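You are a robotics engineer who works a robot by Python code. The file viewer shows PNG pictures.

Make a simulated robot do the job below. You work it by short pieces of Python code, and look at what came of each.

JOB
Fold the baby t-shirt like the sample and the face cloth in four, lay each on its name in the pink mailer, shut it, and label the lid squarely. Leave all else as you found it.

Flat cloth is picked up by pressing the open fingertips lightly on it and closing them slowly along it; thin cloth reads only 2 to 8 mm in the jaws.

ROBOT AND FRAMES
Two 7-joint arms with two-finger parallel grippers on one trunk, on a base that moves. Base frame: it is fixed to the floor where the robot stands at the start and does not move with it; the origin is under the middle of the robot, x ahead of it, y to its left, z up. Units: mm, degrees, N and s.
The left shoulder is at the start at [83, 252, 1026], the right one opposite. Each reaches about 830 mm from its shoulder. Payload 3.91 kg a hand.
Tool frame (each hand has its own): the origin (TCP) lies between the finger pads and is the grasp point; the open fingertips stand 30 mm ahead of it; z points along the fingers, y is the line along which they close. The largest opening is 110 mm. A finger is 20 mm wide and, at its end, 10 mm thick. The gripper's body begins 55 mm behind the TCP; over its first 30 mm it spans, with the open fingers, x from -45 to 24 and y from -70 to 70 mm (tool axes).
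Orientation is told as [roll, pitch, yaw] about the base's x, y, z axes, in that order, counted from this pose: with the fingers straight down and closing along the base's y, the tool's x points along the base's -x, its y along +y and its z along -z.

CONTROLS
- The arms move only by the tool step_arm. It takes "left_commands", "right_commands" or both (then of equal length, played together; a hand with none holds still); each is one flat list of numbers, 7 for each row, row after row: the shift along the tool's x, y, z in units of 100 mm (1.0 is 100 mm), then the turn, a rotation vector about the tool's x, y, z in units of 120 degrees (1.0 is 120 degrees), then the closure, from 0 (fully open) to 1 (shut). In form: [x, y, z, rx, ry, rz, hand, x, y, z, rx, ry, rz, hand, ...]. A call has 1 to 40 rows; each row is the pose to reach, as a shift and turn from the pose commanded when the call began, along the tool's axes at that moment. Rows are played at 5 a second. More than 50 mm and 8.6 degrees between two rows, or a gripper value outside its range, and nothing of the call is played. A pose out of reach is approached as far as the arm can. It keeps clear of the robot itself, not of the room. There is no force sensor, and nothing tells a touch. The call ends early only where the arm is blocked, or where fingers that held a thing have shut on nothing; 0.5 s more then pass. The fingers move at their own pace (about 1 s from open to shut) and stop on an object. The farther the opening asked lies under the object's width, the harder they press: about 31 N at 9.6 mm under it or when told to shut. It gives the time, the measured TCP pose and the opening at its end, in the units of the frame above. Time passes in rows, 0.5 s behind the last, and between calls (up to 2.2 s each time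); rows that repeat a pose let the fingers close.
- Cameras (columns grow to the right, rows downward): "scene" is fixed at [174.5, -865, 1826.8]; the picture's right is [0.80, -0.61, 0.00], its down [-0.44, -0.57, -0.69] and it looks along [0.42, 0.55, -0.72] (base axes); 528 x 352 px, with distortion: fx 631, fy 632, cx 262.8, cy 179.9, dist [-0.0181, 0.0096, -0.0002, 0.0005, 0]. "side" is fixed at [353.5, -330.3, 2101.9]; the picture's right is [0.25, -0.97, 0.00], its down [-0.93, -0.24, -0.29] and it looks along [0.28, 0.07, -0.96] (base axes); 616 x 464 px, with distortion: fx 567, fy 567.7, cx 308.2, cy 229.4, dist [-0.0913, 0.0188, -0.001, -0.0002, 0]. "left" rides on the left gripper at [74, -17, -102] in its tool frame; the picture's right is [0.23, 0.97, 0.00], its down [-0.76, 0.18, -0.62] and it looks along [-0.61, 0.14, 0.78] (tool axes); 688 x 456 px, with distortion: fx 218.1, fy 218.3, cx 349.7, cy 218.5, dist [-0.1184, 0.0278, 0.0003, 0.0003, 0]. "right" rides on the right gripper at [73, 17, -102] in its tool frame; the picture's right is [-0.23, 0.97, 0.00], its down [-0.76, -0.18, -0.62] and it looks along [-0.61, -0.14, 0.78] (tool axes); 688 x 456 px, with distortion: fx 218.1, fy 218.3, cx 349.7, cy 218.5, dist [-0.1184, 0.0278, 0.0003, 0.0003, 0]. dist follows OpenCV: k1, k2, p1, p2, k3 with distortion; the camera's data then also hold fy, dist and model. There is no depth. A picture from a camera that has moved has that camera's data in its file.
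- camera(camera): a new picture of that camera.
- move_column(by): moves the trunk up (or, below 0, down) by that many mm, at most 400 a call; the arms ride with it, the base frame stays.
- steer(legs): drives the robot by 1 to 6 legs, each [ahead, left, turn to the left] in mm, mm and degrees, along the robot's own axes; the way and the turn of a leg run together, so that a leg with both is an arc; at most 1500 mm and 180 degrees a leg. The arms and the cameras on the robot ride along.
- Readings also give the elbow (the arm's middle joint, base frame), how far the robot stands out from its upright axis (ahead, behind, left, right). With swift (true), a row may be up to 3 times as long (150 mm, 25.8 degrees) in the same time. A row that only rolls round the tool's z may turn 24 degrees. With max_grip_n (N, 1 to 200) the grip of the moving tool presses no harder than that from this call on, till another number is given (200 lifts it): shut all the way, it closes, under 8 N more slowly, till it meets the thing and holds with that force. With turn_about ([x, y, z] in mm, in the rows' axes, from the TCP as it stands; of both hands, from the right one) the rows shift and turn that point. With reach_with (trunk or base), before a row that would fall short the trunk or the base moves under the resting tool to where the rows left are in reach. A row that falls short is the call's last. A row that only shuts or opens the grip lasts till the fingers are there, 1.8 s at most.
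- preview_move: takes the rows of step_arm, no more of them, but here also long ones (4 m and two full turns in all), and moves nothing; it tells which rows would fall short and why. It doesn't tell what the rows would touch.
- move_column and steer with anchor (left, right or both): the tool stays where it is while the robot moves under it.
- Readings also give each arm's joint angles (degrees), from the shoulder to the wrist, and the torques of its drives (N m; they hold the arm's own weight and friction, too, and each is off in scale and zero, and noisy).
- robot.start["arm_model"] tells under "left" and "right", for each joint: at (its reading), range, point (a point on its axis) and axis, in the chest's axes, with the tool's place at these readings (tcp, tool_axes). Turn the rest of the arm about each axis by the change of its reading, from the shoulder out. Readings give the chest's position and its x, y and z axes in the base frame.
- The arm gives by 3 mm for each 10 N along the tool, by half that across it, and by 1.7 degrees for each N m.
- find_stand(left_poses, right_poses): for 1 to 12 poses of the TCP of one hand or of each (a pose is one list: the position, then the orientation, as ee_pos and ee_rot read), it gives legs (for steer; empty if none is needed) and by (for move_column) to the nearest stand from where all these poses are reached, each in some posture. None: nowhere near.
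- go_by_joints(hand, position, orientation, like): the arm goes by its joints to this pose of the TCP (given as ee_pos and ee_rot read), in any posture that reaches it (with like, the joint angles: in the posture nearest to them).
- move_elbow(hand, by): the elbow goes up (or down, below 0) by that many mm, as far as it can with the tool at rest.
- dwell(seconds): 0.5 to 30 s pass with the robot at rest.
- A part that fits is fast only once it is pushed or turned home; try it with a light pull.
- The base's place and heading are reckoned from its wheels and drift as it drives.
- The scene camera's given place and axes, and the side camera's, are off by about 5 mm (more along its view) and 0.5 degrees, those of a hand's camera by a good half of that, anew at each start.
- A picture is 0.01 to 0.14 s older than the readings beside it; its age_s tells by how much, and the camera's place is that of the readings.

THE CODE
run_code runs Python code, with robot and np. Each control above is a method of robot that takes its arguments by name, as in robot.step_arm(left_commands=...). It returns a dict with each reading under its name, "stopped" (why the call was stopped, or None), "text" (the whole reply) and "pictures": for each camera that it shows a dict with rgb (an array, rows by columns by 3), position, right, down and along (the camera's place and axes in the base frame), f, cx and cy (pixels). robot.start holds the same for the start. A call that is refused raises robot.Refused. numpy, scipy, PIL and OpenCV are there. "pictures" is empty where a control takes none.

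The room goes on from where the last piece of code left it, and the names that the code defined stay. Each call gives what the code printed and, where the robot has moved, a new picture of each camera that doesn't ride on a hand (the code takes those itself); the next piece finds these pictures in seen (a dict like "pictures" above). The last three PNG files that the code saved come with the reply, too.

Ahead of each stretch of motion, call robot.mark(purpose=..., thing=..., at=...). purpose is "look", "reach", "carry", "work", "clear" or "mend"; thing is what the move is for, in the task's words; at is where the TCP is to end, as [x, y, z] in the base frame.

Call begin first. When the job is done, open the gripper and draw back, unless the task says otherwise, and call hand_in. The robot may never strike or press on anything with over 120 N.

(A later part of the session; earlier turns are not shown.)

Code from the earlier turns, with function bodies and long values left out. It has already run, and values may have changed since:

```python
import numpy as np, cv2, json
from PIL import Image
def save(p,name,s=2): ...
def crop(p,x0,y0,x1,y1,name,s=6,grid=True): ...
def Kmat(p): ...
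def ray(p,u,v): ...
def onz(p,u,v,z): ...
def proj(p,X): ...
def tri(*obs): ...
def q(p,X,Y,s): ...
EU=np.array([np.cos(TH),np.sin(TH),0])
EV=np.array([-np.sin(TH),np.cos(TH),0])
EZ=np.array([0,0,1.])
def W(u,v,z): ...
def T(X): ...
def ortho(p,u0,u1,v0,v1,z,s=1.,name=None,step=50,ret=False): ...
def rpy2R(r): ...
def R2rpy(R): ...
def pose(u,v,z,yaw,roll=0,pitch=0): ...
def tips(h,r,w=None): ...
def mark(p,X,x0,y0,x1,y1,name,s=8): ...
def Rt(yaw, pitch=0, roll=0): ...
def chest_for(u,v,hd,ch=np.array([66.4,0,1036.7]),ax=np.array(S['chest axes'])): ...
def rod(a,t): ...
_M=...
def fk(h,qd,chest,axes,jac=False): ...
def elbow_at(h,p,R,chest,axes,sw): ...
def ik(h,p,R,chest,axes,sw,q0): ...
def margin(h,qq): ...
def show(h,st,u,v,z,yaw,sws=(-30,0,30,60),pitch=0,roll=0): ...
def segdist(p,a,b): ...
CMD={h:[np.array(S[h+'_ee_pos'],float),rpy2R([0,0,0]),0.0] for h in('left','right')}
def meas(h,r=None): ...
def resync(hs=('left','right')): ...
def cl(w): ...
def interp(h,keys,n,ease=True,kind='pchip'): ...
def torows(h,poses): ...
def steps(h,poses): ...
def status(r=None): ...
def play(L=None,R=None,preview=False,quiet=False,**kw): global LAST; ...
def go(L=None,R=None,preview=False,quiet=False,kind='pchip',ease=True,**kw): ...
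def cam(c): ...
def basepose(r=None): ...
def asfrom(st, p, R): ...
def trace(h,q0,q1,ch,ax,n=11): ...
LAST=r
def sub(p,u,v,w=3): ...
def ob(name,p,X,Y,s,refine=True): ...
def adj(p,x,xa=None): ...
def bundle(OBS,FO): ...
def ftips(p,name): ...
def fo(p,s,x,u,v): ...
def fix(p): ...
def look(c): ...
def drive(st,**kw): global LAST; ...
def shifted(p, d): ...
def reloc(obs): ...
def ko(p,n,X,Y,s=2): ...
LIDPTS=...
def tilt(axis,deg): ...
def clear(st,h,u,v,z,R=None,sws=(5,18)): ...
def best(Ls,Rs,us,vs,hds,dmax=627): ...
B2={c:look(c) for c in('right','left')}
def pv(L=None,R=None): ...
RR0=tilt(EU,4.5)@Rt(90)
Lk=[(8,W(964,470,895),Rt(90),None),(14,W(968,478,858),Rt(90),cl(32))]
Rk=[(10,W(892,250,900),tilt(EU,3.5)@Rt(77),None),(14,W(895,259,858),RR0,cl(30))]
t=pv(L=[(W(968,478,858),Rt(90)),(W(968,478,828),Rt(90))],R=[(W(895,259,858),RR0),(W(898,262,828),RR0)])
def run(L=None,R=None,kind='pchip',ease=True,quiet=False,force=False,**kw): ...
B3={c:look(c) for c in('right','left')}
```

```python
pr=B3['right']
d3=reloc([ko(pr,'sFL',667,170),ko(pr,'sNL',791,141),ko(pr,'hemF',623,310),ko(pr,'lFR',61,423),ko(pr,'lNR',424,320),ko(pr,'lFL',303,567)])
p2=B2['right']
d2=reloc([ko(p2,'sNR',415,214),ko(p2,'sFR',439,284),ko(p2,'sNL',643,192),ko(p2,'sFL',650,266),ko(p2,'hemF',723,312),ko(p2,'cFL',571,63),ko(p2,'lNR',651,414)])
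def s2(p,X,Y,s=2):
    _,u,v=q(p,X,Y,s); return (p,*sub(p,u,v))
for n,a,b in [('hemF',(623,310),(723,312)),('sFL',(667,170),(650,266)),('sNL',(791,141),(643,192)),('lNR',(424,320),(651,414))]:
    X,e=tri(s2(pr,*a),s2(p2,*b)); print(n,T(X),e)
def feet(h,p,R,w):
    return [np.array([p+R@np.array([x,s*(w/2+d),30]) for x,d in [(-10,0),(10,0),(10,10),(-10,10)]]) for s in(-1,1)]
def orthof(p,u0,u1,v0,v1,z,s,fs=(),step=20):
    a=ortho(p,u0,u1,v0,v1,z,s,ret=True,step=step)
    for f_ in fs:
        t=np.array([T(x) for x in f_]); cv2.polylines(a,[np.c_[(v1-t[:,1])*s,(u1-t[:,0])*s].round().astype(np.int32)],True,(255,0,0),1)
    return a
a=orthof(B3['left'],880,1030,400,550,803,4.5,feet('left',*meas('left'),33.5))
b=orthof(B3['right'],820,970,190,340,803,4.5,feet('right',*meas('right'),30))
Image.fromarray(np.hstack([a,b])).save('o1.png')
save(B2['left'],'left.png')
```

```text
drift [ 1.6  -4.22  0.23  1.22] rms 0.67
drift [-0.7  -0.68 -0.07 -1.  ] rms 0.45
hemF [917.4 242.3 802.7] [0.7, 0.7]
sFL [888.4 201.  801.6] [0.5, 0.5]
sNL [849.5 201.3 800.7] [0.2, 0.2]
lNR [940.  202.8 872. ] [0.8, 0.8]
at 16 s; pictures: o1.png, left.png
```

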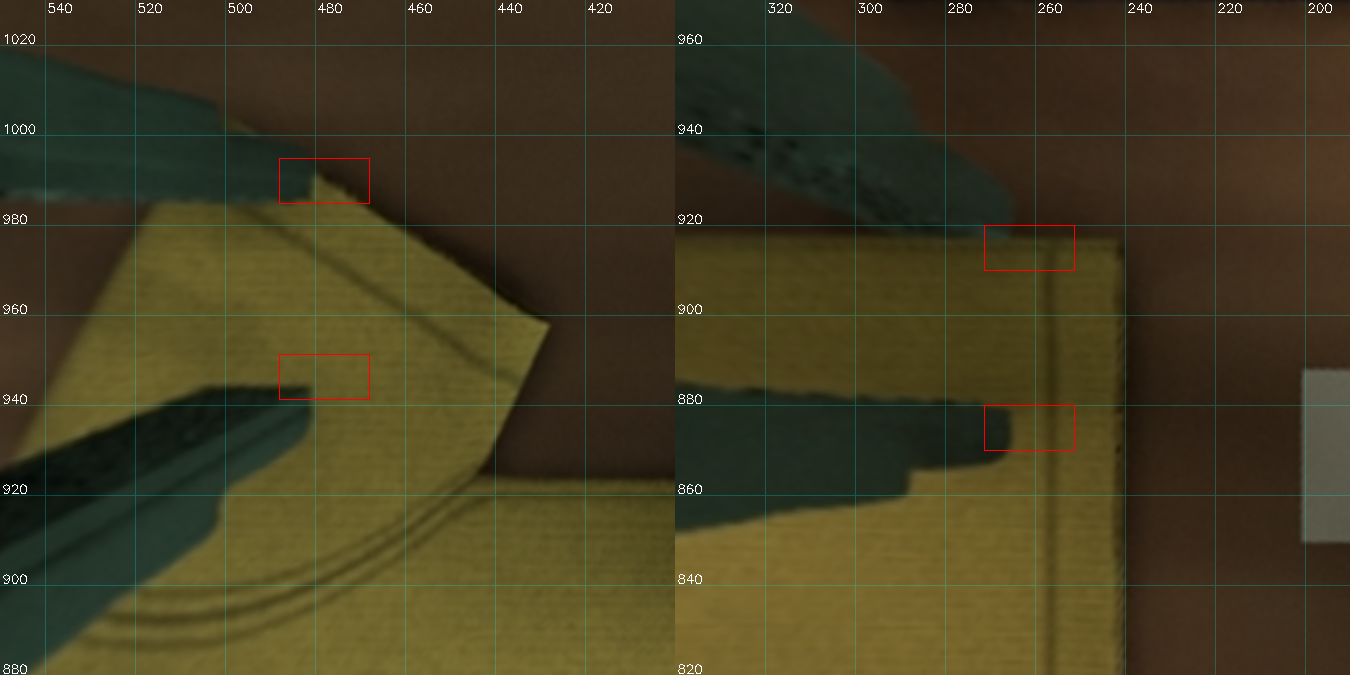

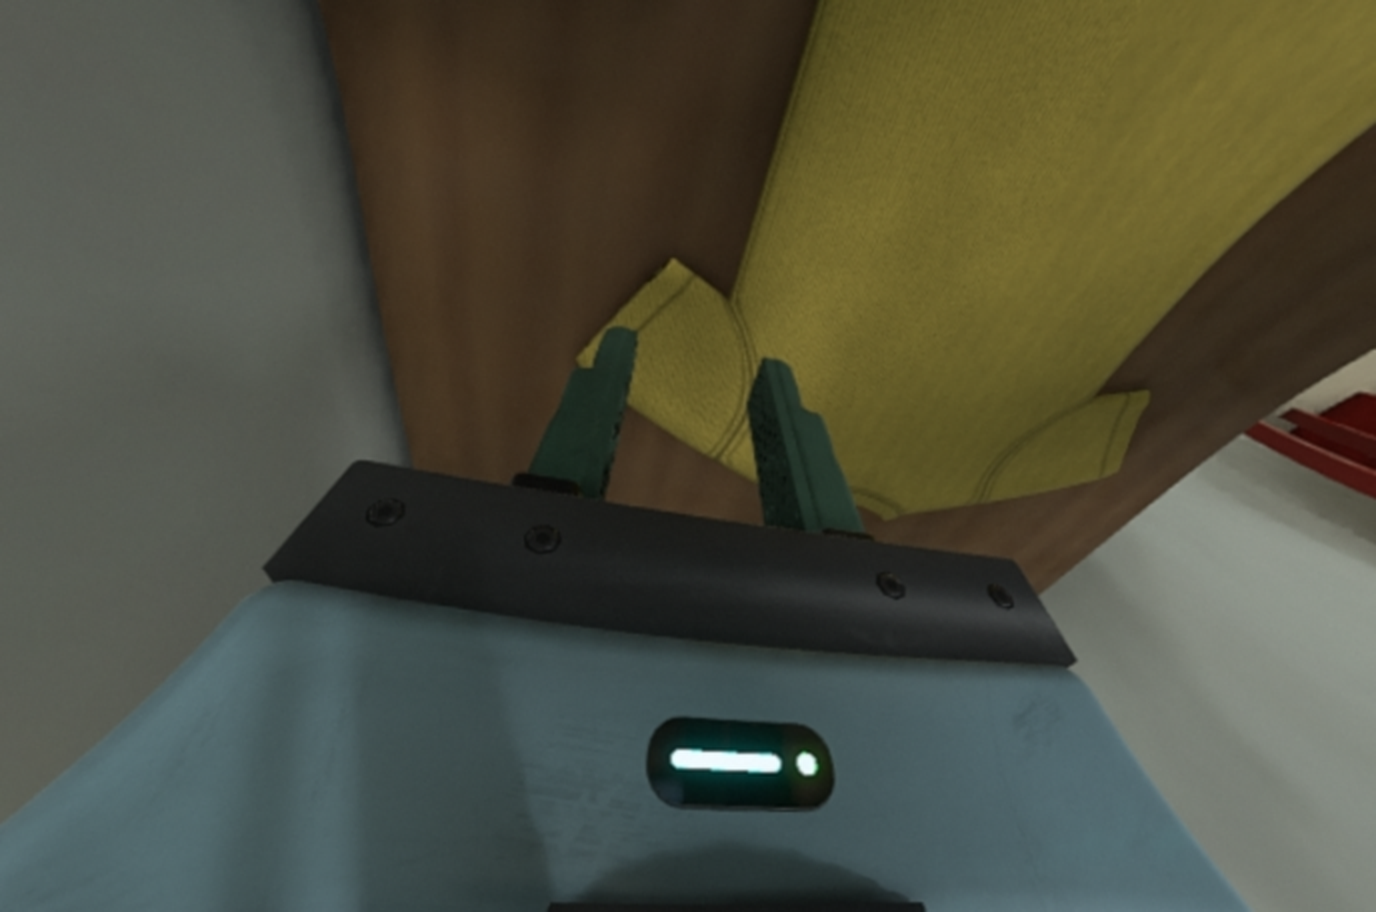

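```python
for a,b in [((760,204),(672,258)),((840,273),(733,301))]:
    X,e=tri(s2(B3['left'],*a),s2(B2['left'],*b)); print(T(X),e)
run(L=[(4,W(969,484,838),None,None),(6,W(969,484,834),None,None)],R=[(4,W(896,260,838),None,None),(6,W(896,260,834),None,None)])
def both(name='o1.png',box=(260,120,440,260),s=4):
    pl,pr=look('left'),look('right'); x0,y0,x1,y1=box
    a=[cv2.resize(np.clip(p['rgb'][y0:y1,x0:x1].astype(float)*1.5,0,255).astype(np.uint8),None,fx=s,fy=s,interpolation=cv2.INTER_CUBIC) for p in(pl,pr)]
    Image.fromarray(np.hstack(a)).save(name); return pl,pr
both();
```

```text
[957.6 428.3 801.8] [0.2, 0.2]
[919.2 446.3 793.5] [1.3, 1.3]
left T [969.3 484.1 834.1] dev [0.3 0.1 0.1] rotdev [-0.1  0.1 -0.1] w 31.6 elb [ 661.  472. 1043.] q [129.2, 23.2, -105.7, 37.9, -76.3, 85.2, -86.8] tq [19.92, -0.41, 4.11, -1.3, 0.11, 0.18, 0.01]
right T [895.7 260.2 834.2] dev [-0.3  0.2  0.2] rotdev [-0.3 -0.   0. ] w 30.0 elb [ 754.  -28. 1030.] q [125.5, -12.1, -92.7, 46.0, 94.4, -84.7, -21.8] tq [29.3, 0.71, 4.72, 0.04, 0.04, 0.03, 0.05]
t 17.8 base [319.9, 103.2, 18.8] out [760.0, 320.0, 430.0, 320.0] chest [382.4, 122.1, 1036.1] stopped None
at 18 s; pictures: scene, side, o1.png
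```

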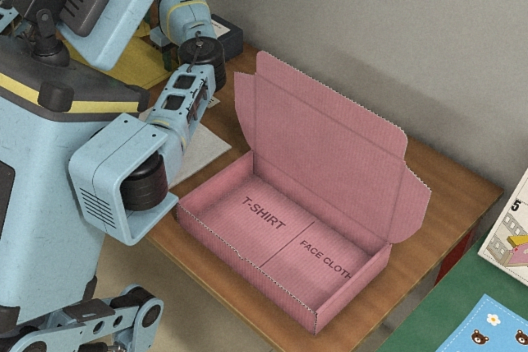

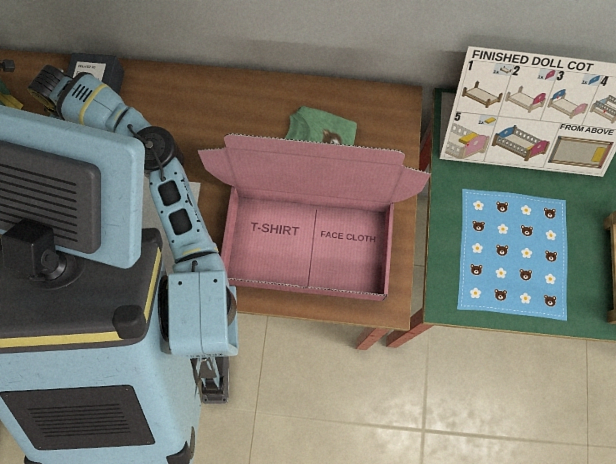

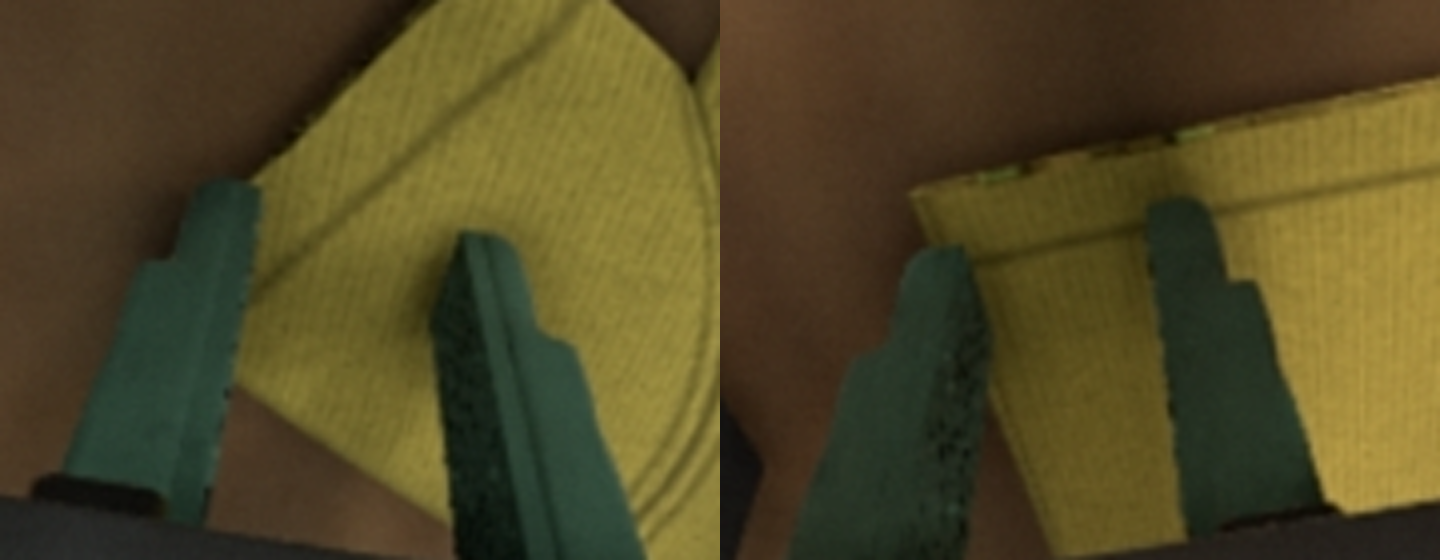

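```python
def tq(h): return np.array(LAST[h+'_joint torques'])
def brief(hs=('left','right')):
    print(' | '.join('%s cmd %.1f dev %s tq %s w %.1f'%(h[0],CMD[h][0][2],(T(meas(h)[0])-T(CMD[h][0])).round(1),tq(h)[[0,1,2,3,4,5]].round(1),LAST[h+'_width']) for h in hs))
ref={h:tq(h)[0] for h in('left','right')}; done=set()
for i in range(3):
    k={h:[(1,CMD[h][0]-EZ*2.5,None,None)] if h not in done else None for h in('left','right')}
    go(L=k['left'],R=k['right'],quiet=True); brief()
    for h in('left','right'):
        if ref[h]-tq(h)[0]>2.2 or meas(h)[0][2]-CMD[h][0][2]>1.2: done.add(h)
    if len(done)==2: break
print(done); both();
```

```text
l cmd 831.5 dev [0.2 0.2 1.7] tq [18.3  0.2  3.8 -0.8  0.2  0.1] w 31.6 | r cmd 831.5 dev [0.1 0.5 0.5] tq [28.5  0.6  4.9  0.1 -0.   0. ] w 30.0
l cmd 831.5 dev [0.1 0.1 1.8] tq [18.  -0.   3.8 -1.1  0.2  0.1] w 31.6 | r cmd 829.0 dev [0.  0.3 1.8] tq [26.   1.1  4.3  0.8 -0.   0.1] w 30.0
{'left', 'right'}
at 19 s; pictures: scene, side, o1.png
```

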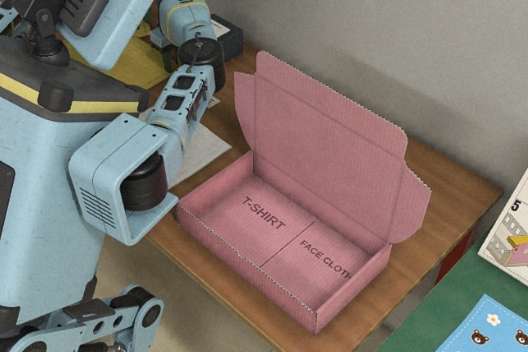

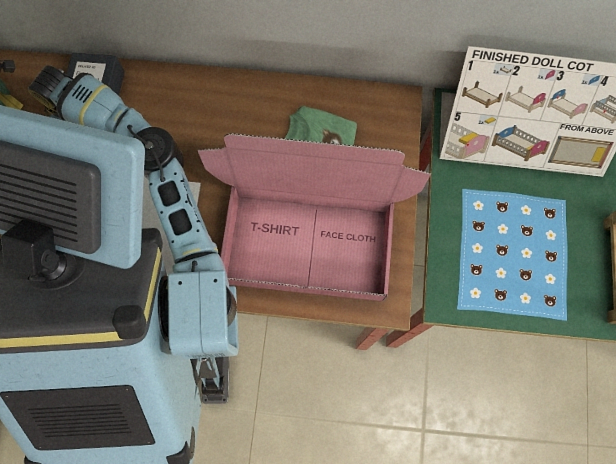

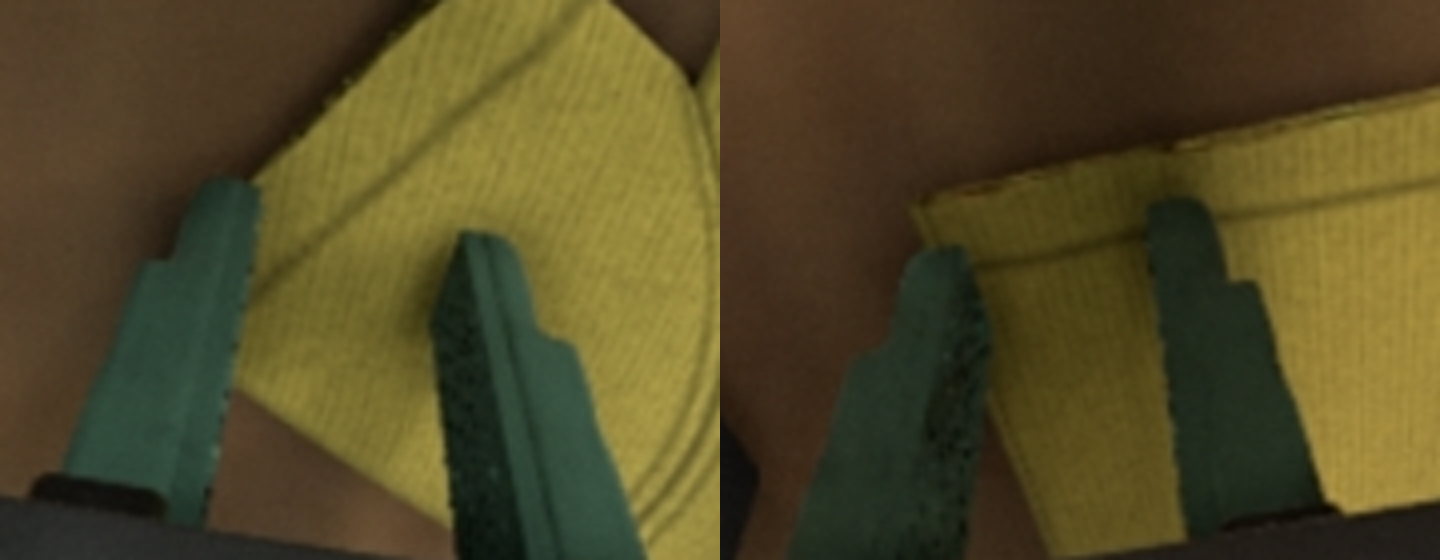

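```python
def pinch_rows(h,w0,dirn,wend=6,n=6,dz=0,share=1.0):
    p,R,_=CMD[h]; ws=list(np.linspace(w0,12,n)[1:])+[0,0,0]; rows=[]
    lead=[w0]+ws
    for i,w in enumerate(lead):
        wn=max(lead[min(i+1,len(lead)-1)],wend)
        rows.append((p+np.array(dirn)*share*(w0-wn)/2+EZ*dz*min(1,(i+1)/3),R,cl(w) if i else CMD[h][2]))
    return rows
robot.mark(purpose='work',thing='baby t-shirt: fold the far side in',at=[float(x) for x in W(775,484,845)])
play(pinch_rows('left',32,-EU,n=5),pinch_rows('right',30,-EU,n=5))
both();
```

```text
left T [955.6 483.3 833.2] dev [-0.4 -0.7  1.7] rotdev [ 0.3 -0.1 -0.1] w 4.3 elb [ 648.  494. 1048.] q [130.3, 27.4, -106.1, 46.7, -77.3, 84.0, -82.4] tq [18.05, -0.22, 4.59, -1.04, 0.17, 0.15, 0.01]
right T [884.1 260.1 831. ] dev [0.1 0.1 2. ] rotdev [ 0.3 -0.1 -0. ] w 4.6 elb [ 759.  -37. 1027.] q [125.1, -10.3, -92.5, 51.1, 93.6, -83.9, -18.5] tq [25.82, -0.02, 4.82, 0.48, 0.02, 0.03, 0.04]
t 25.8 base [319.9, 103.2, 18.8] out [750.0, 320.0, 450.0, 320.0] chest [382.1, 121.9, 1036.1] stopped None
at 26 s; pictures: scene, side, o1.png
```

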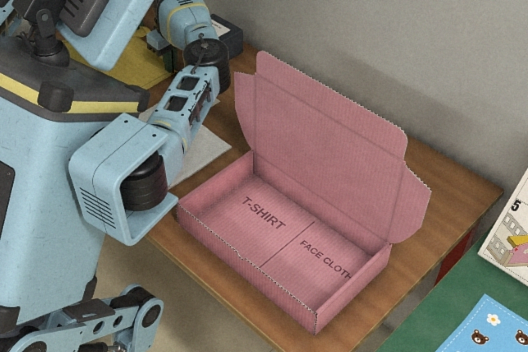

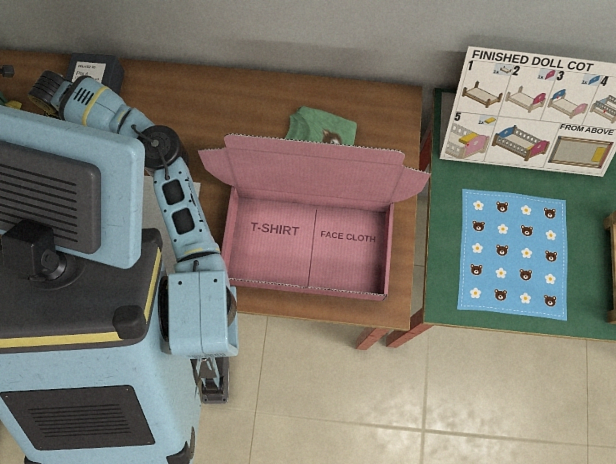

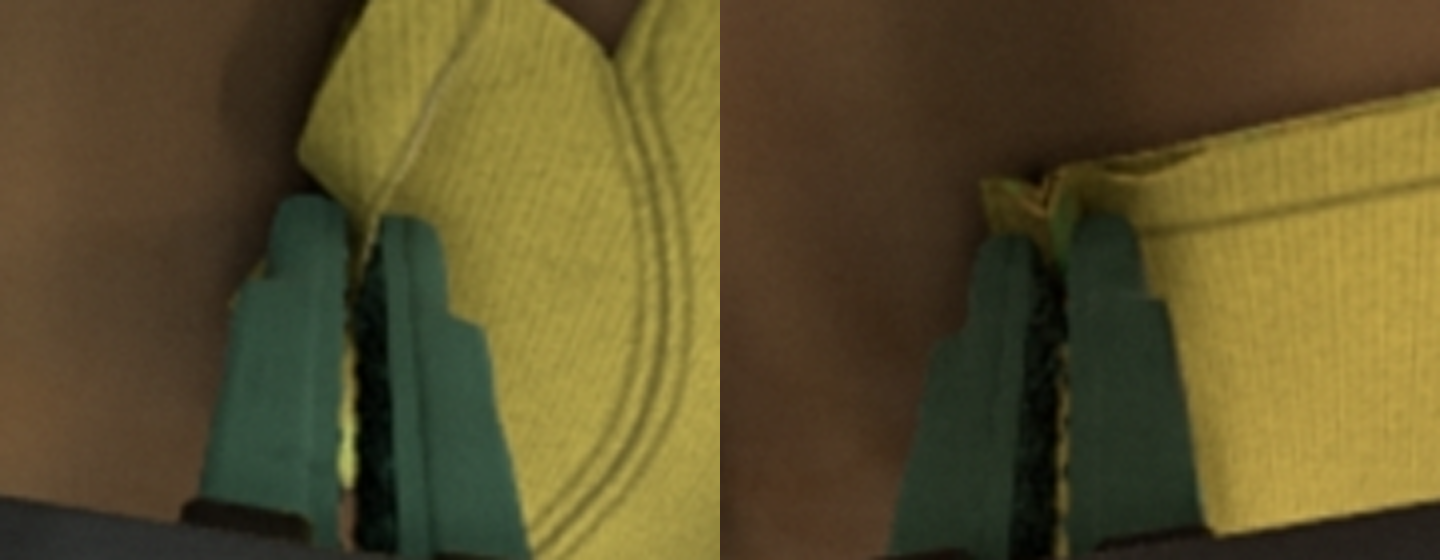

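```python
def tipk(t,u,v,z,R,c=None): return (t,W(u,v,z)-30*R[:,2],R,c)
def arc(u0,u1,v,z0,z1,hgt,Rf,a0,a1,n):
    out=[]
    for i in range(1,n+1):
        s=i/n; s=0.5*(s+(3*s*s-2*s**3)); a=np.radians(a0+(a1-a0)*s); f=(1-np.cos(a))/2; R=Rf(a/np.pi)
        out.append((W(u0+(u1-u0)*f,v,z0+(z1-z0)*f+hgt*np.sin(a))-30*R[:,2],R,1.0))
    return out
RfL=lambda s:tilt(EU,20*s)@Rt(90)
RfR=lambda s:RR0
aL=dict(u0=956,u1=782,v=484,z0=803,z1=815,hgt=70,Rf=RfL)
aR=dict(u0=884,u1=840,v=262.3,z0=801,z1=813,hgt=19,Rf=RfR)
PL=arc(**aL,a0=0,a1=100,n=9);PR=arc(**aR,a0=0,a1=100,n=9)
play(PL,PR,preview=True); play(PL,PR)
pl,pr=look('left'),look('right'); save(pl,'left.png');save(pr,'right.png')
```

```text
steps [(np.float64(20.1), np.float64(1.5)), (np.float64(5.7), np.float64(0.0))] every row is in reach
left T [853.6 477.6 908.2] dev [-0.3 -0.6 -0.2] rotdev [ 0.2  0.  -0.2] w 4.3 elb [ 572.  565. 1111.] q [146.3, 43.9, -111.2, 86.8, -83.9, 91.0, -60.7] tq [15.68, -1.55, 7.21, -1.84, 0.0, 0.33, -0.04]
right T [858.6 259.9 857. ] dev [0.4 0.  0.3] rotdev [0.3 0.  0. ] w 4.6 elb [ 764.  -49. 1045.] q [128.2, -8.1, -92.0, 59.5, 95.6, -85.1, -12.4] tq [28.54, 1.41, 6.22, -0.13, 0.06, -0.05, 0.0]
t 28.1 base [319.9, 103.2, 18.8] out [640.0, 320.0, 540.0, 310.0] chest [382.7, 122.2, 1035.8] stopped None
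at 29 s; pictures: scene, side, left.png, right.png
```

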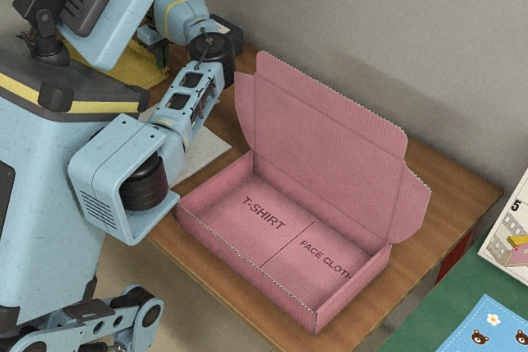

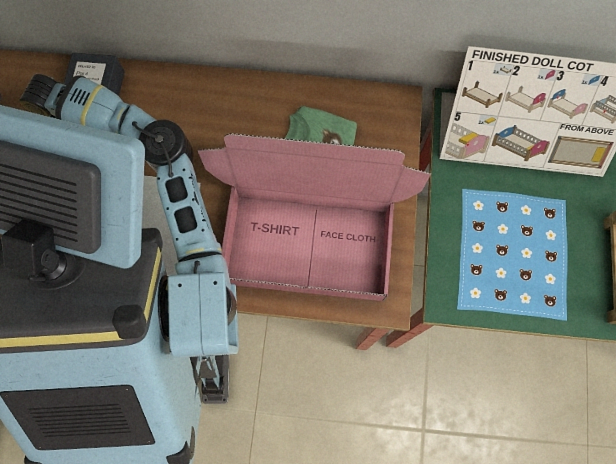

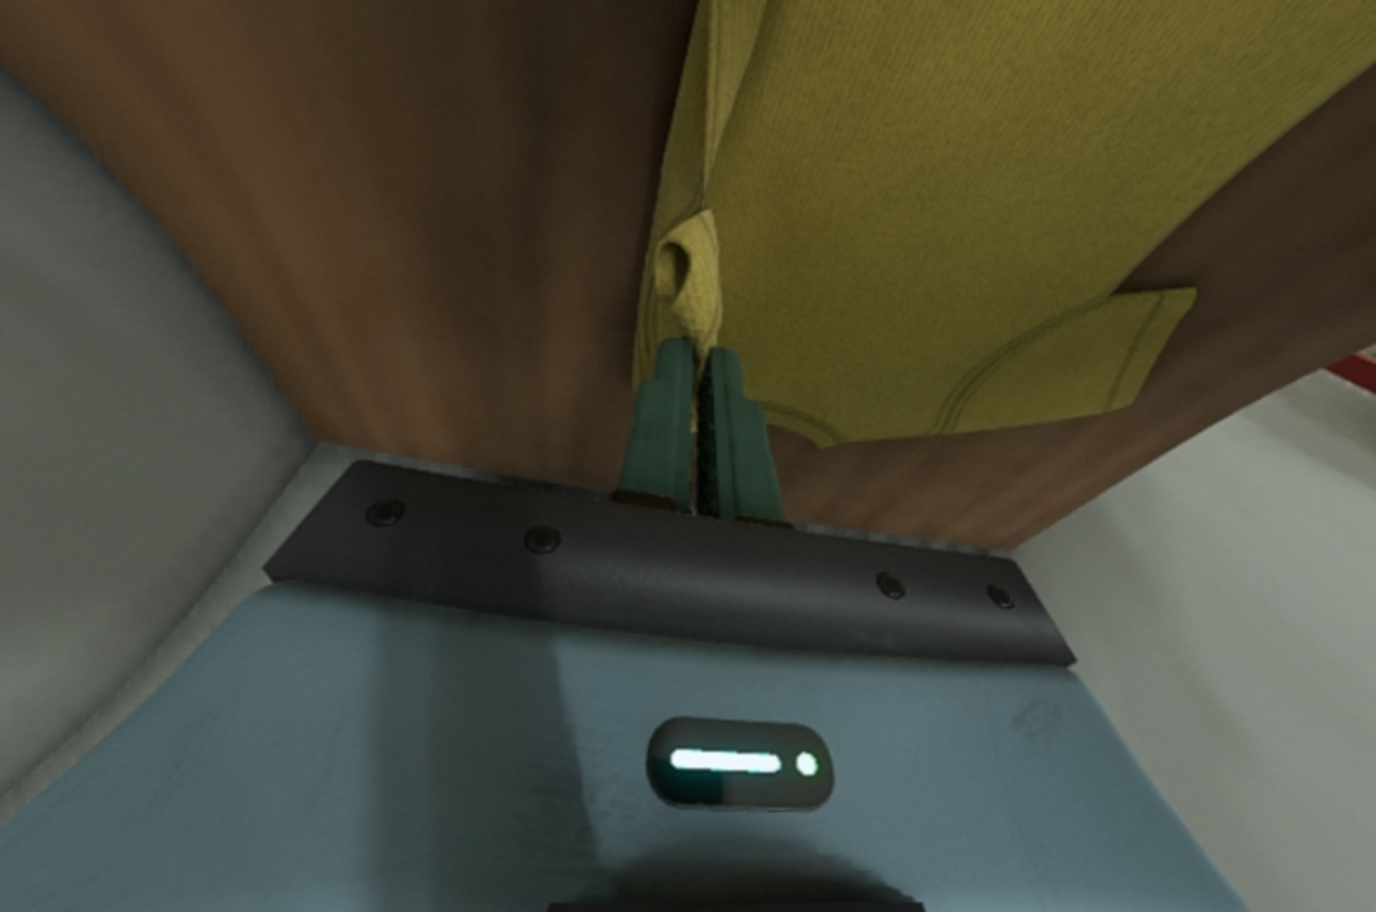

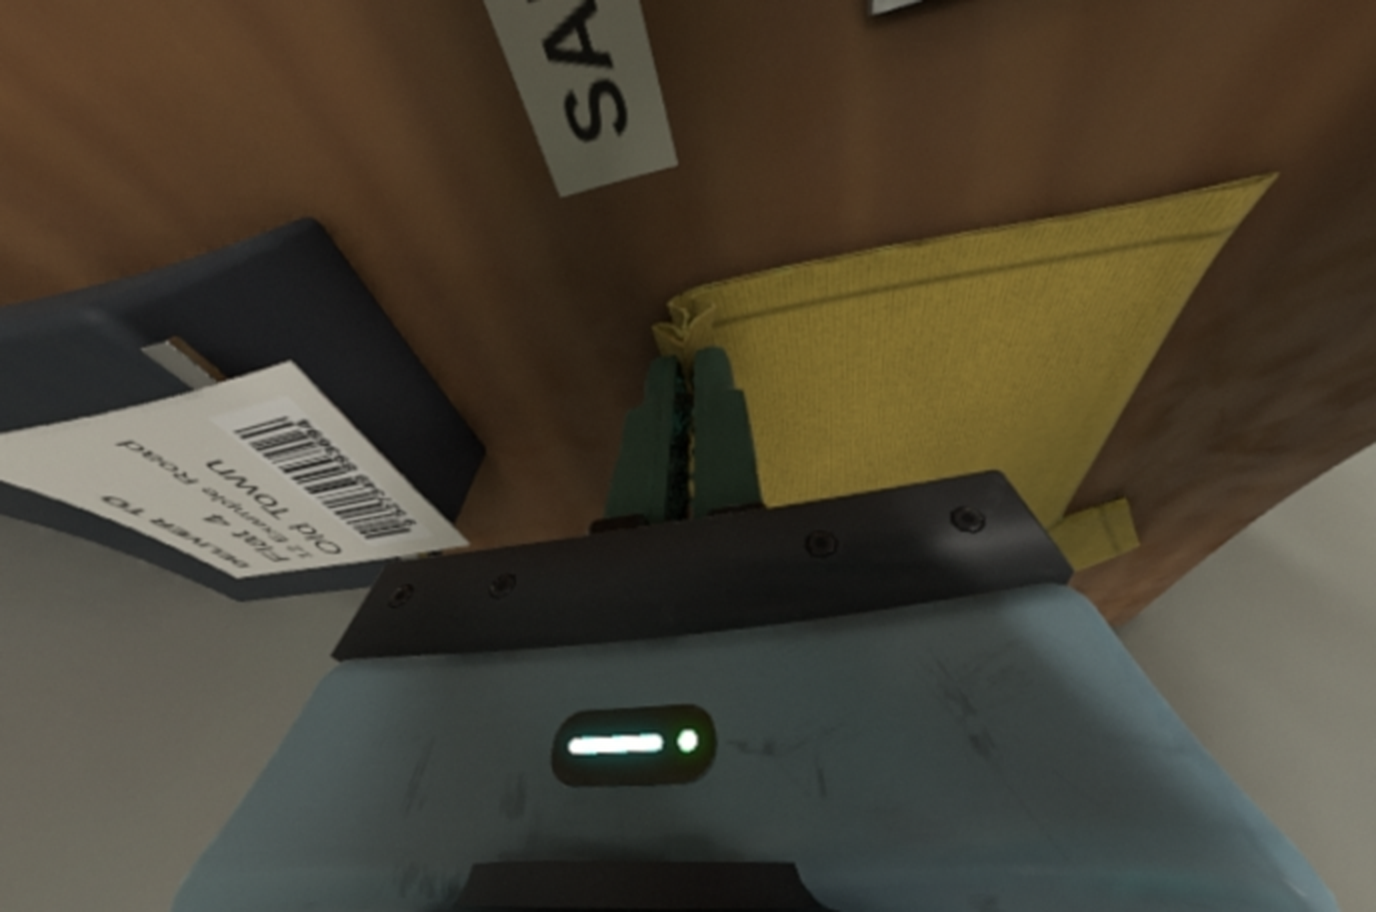

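```python
aL['Rf']=lambda s:tilt(EU,20*s+ (max(s-100/180,0)/(80/180))*4)@Rt(90)
aL['u1']=780; aR['u1']=835
PL=arc(**aL,a0=100,a1=180,n=8);PR=arc(**aR,a0=100,a1=180,n=8)
ch,ax=np.array(LAST['chest position']),LAST['chest axes']
print([T(elbow_at('left',p,R,ch,ax,12)[0]).round(0).tolist() for p,R,c in PL])
print([T(elbow_at('right',p,R,ch,ax,3)[0]).round(0).tolist() for p,R,c in PR])
play(PL,PR,preview=True); play(PL,PR)
pl,pr=look('left'),look('right'); save(pl,'left.png');save(pr,'right.png')
```

```text
[[565.0, 572.0, 1103.0], [557.0, 578.0, 1103.0], [550.0, 584.0, 1100.0], [545.0, 588.0, 1096.0], [542.0, 592.0, 1090.0], [543.0, 593.0, 1083.0], [546.0, 592.0, 1076.0], [548.0, 592.0, 1070.0]]
[[764.0, -51.0, 1043.0], [765.0, -52.0, 1043.0], [766.0, -54.0, 1043.0], [766.0, -55.0, 1042.0], [766.0, -56.0, 1040.0], [767.0, -56.0, 1039.0], [767.0, -56.0, 1038.0], [767.0, -56.0, 1036.0]]
steps [(np.float64(16.8), np.float64(2.0)), (np.float64(5.7), 0)] every row is in reach
left T [779.7 471.5 842.7] dev [-0.3 -0.3  0.3] rotdev [-0.   0.2 -0.1] w 4.3 elb [ 551.  584. 1097.] q [145.3, 49.0, -118.7, 109.3, -97.4, 91.5, -42.7] tq [13.29, -1.48, 6.8, -0.94, -0.2, 0.37, 0.02]
right T [834.8 260.3 843. ] dev [-0.2  0.4  0.1] rotdev [0.3 0.  0. ] w 4.6 elb [ 767.  -57. 1039.] q [126.9, -6.7, -92.5, 66.0, 94.1, -83.8, -7.2] tq [27.26, 1.54, 6.16, -0.22, 0.02, 0.0, 0.12]
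t 30.6 base [319.9, 103.2, 18.8] out [590.0, 320.0, 570.0, 310.0] chest [382.6, 122.1, 1036.2] stopped None
at 31 s; pictures: scene, side, left.png, right.png
```

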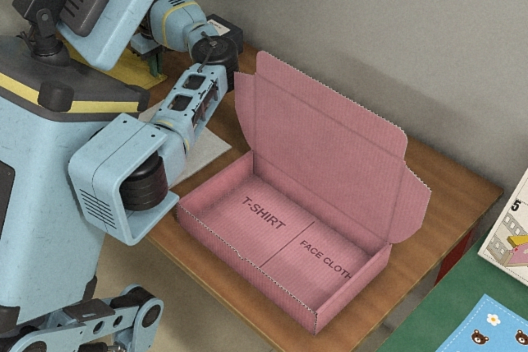

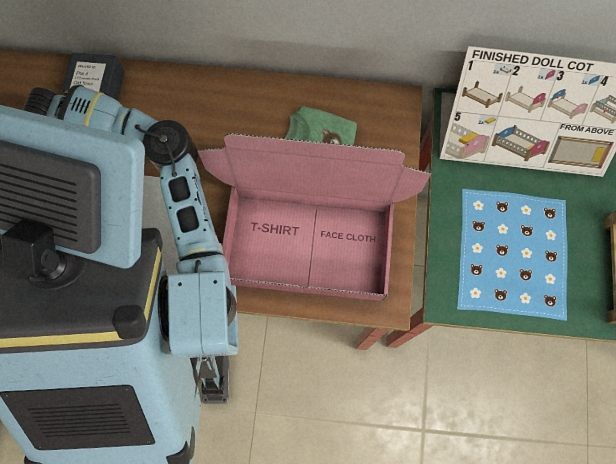

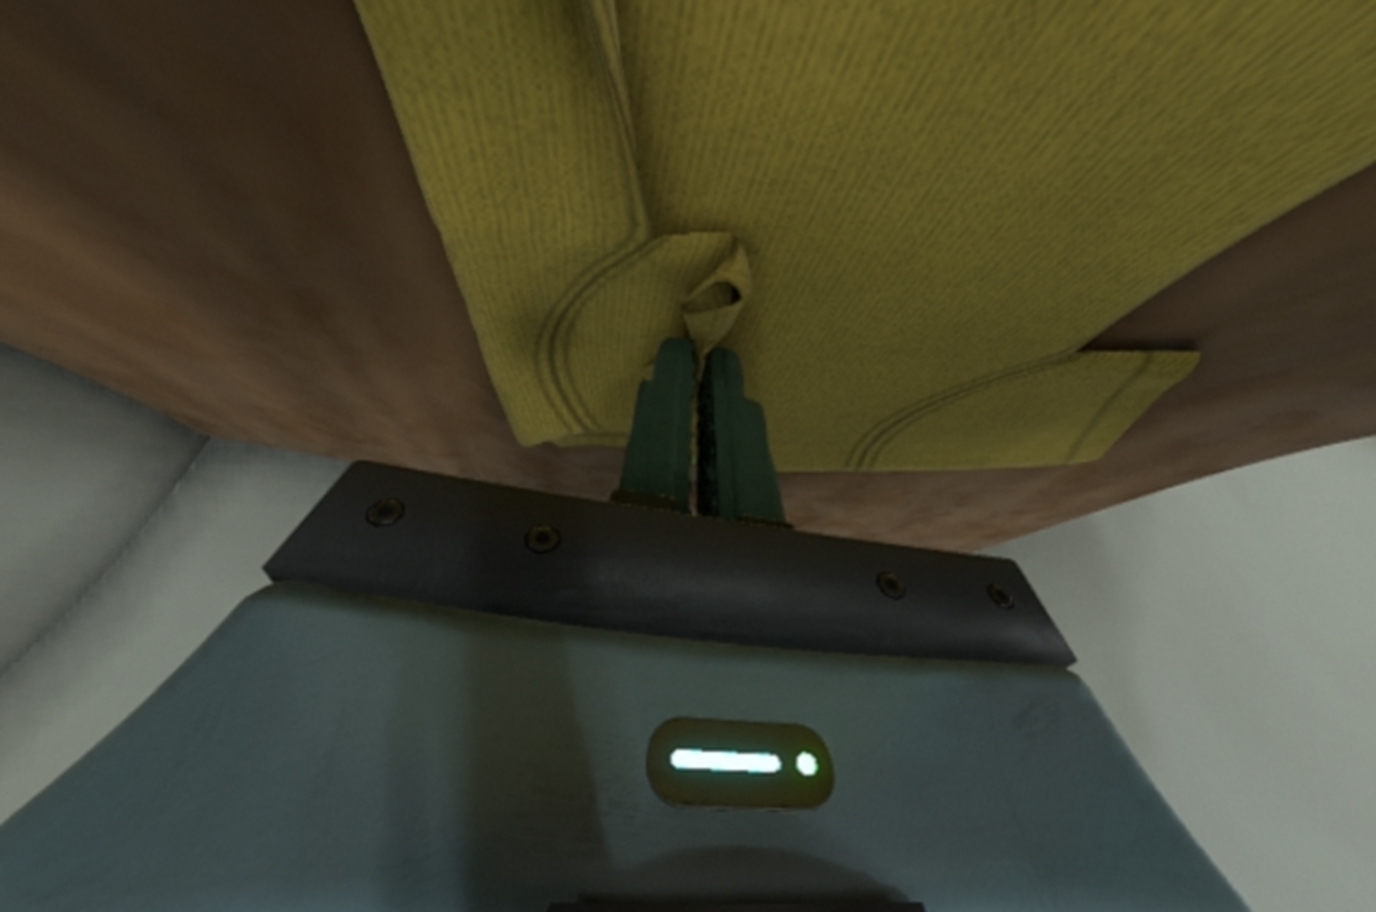

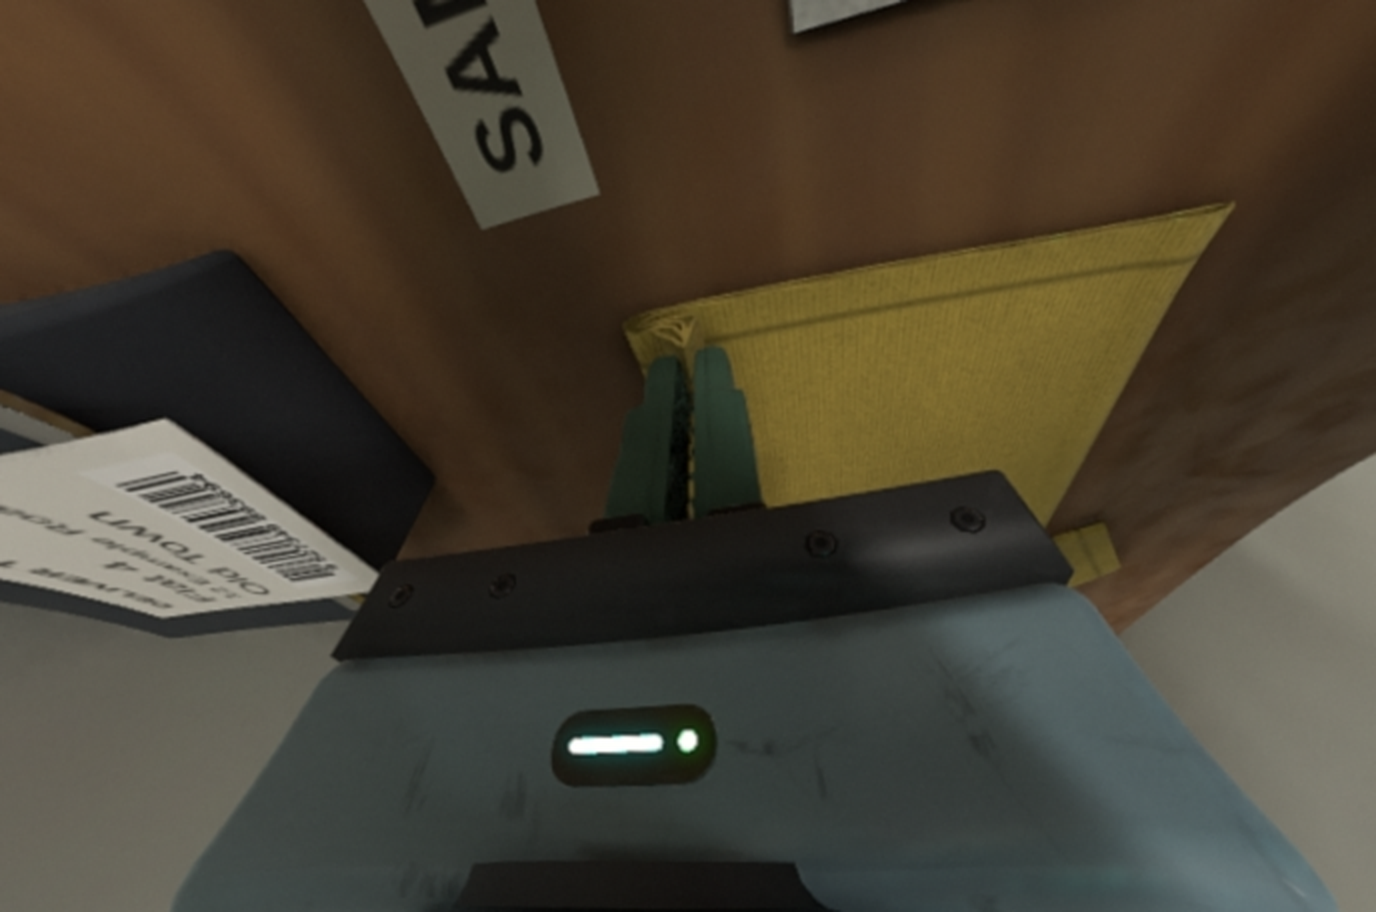

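```python
def gain(a,g=1.4): return np.clip(a.astype(float)*g,0,255).astype(np.uint8)
a=orthof(pl,620,920,330,630,806,2.5,step=20); b=orthof(pr,620,920,170,470,806,2.5,step=20)
Image.fromarray(gain(np.hstack([a,b]))).save('o1.png')
```

```text
at 31 s; pictures: o1.png
```

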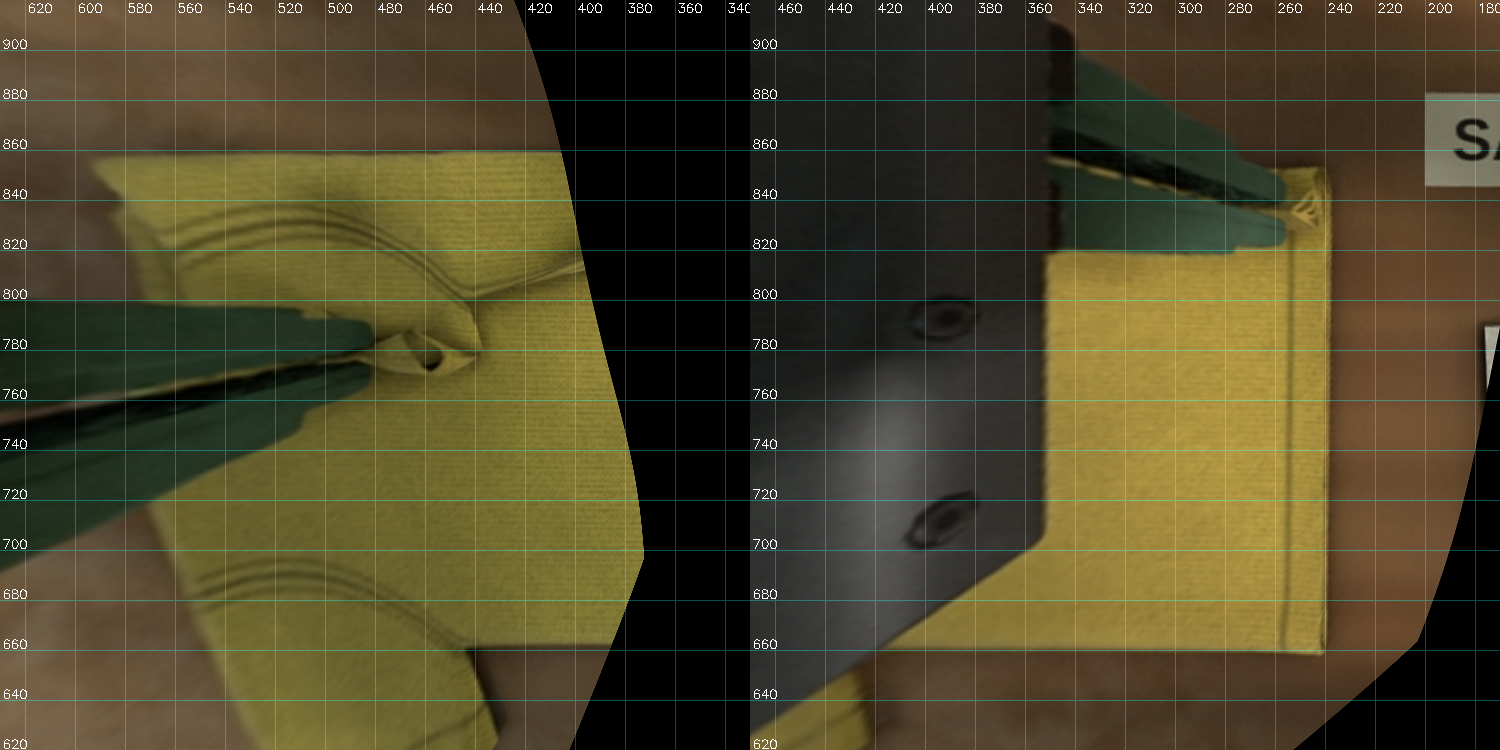

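```python
robot.mark(purpose='clear',thing='baby t-shirt',at=[float(x) for x in CMD['left'][0]+EZ*70])
pL,pR=CMD['left'][0].copy(),CMD['right'][0].copy()
run(L=[(2,pL-EU*6+EZ*1,None,cl(20)),(4,pL-EU*14+EZ*8,None,cl(30)),(9,pL-EU*16+EZ*75-EV*15,None,cl(32))],
    R=[(2,pR-EU*6+EZ*1,None,cl(20)),(4,pR-EU*14+EZ*8,None,cl(30)),(9,pR-EU*14+EZ*75,None,cl(30))])
pl,pr=look('left'),look('right'); save(pl,'left.png');save(pr,'right.png')
def chk(st,h,p,R,sws=None):
    ch,ax=chest_for(*st); sh=np.array(ax).T@_M[h]['p'][1]+ch; wr=p-190*R[:,2]
    e,d=elbow_at(h,p,R,ch,ax,12 if h=='left' else 5)
    if e is None: return d,0,0,90,None
    inw=np.degrees(np.arcsin((e-sh)@np.array(ax)[1]/334))*(1 if h=='right' else -1)
    lid=min(min(segdist(x,sh,e),segdist(x,e,wr),segdist(x,wr,p-55*R[:,2])) for x in LIDPTS)
    return d,695-T(e)[1],lid,inw,e
def best(Ls,Rs,us,vs,hds,dmax=627,inmax=16.5,lidw=10):
    for u in us:
        b=None
        for v in vs:
            for hd in hds:
                st=(u,v,hd); ch,ax=chest_for(*st)
                al=[('left',p) for p in Ls]+[('right',p) for p in Rs]
                if not all(np.linalg.norm(W(*p[:3])-190*p[3][:,2]-(np.array(ax).T@_M[h]['p'][1]+ch))<=dmax for h,p in al): continue
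                c=[chk(st,h,W(*p[:3]),p[3])[:4] for h,p in al]
                if max(x[3] for x in c)>inmax: continue
                s_=min([x[1] for x in c]+[x[2]+lidw for x in c])
                if b is None or s_>b[0]: b=(round(s_),st,np.round(c).astype(int).tolist())
        print(b)
print('near'); best([(603,484,832,Rt(90)),(795,484,845,Rt(90))],[(672,260,832,Rt(90)),(732,260,845,Rt(90))],range(180,281,20),range(-40,120,10),range(6,30,2))
print('half'); Rn=tilt(EV,-9)@Rt(0); Rf=tilt(EV,9)@Rt(180); print(T(Rn[:,2]*100))
best([(722,560,835,Rn),(722,410,990,Rn),(722,265,850,Rn)],[(842,560,835,Rf),(842,410,990,Rf),(842,265,850,Rf)],range(220,321,20),range(60,260,10),range(30,66,3))
```

```text
left T [764.3 456.7 917.3] dev [ 0.3 -0.1 -0.1] rotdev [-0.1  0.1 -0.1] w 32.7 elb [ 535.  583. 1130.] q [153.9, 49.5, -115.5, 112.3, -89.6, 98.7, -43.1] tq [13.1, -2.19, 6.92, -1.76, -0.1, 0.51, -0.03]
right T [821.1 260.  918.4] dev [0.1 0.1 0.5] rotdev [-0.1 -0.3 -0. ] w 29.7 elb [ 762.  -57. 1082.] q [134.3, -6.9, -88.6, 67.2, 99.1, -89.5, -5.3] tq [26.24, 1.54, 6.41, -0.59, -0.03, 0.09, 0.08]
t 32.9 base [319.9, 103.2, 18.8] out [580.0, 320.0, 570.0, 310.0] chest [382.6, 122.2, 1035.9] stopped None
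near
(85, (180, 40, 14), [[442, 85, 624, -53], [622, 221, 602, -17], [566, 740, 157, 11], [605, 721, 174, 14]])
(107, (200, 10, 16), [[445, 107, 624, -55], [621, 234, 599, -18], [570, 742, 142, 13], [606, 727, 157, 16]])
(124, (220, -10, 20), [[453, 124, 624, -52], [627, 255, 592, -14], [558, 744, 116, 11], [592, 737, 122, 12]])
(120, (240, -30, 20), [[447, 138, 624, -56], [616, 248, 595, -20], [566, 744, 110, 15], [597, 739, 116, 16]])
(110, (260, -20, 18), [[417, 123, 620, -62], [585, 206, 604, -29], [556, 743, 100, 16], [586, 741, 101, 16]])
(96, (280, -20, 18), [[401, 121, 604, -65], [567, 190, 604, -33], [547, 741, 89, 16], [576, 743, 86, 16]])
half
[ 15.6   0.  -98.8]
None
None
None
None
None
None
at 33 s; pictures: scene, side, left.png, right.png
```

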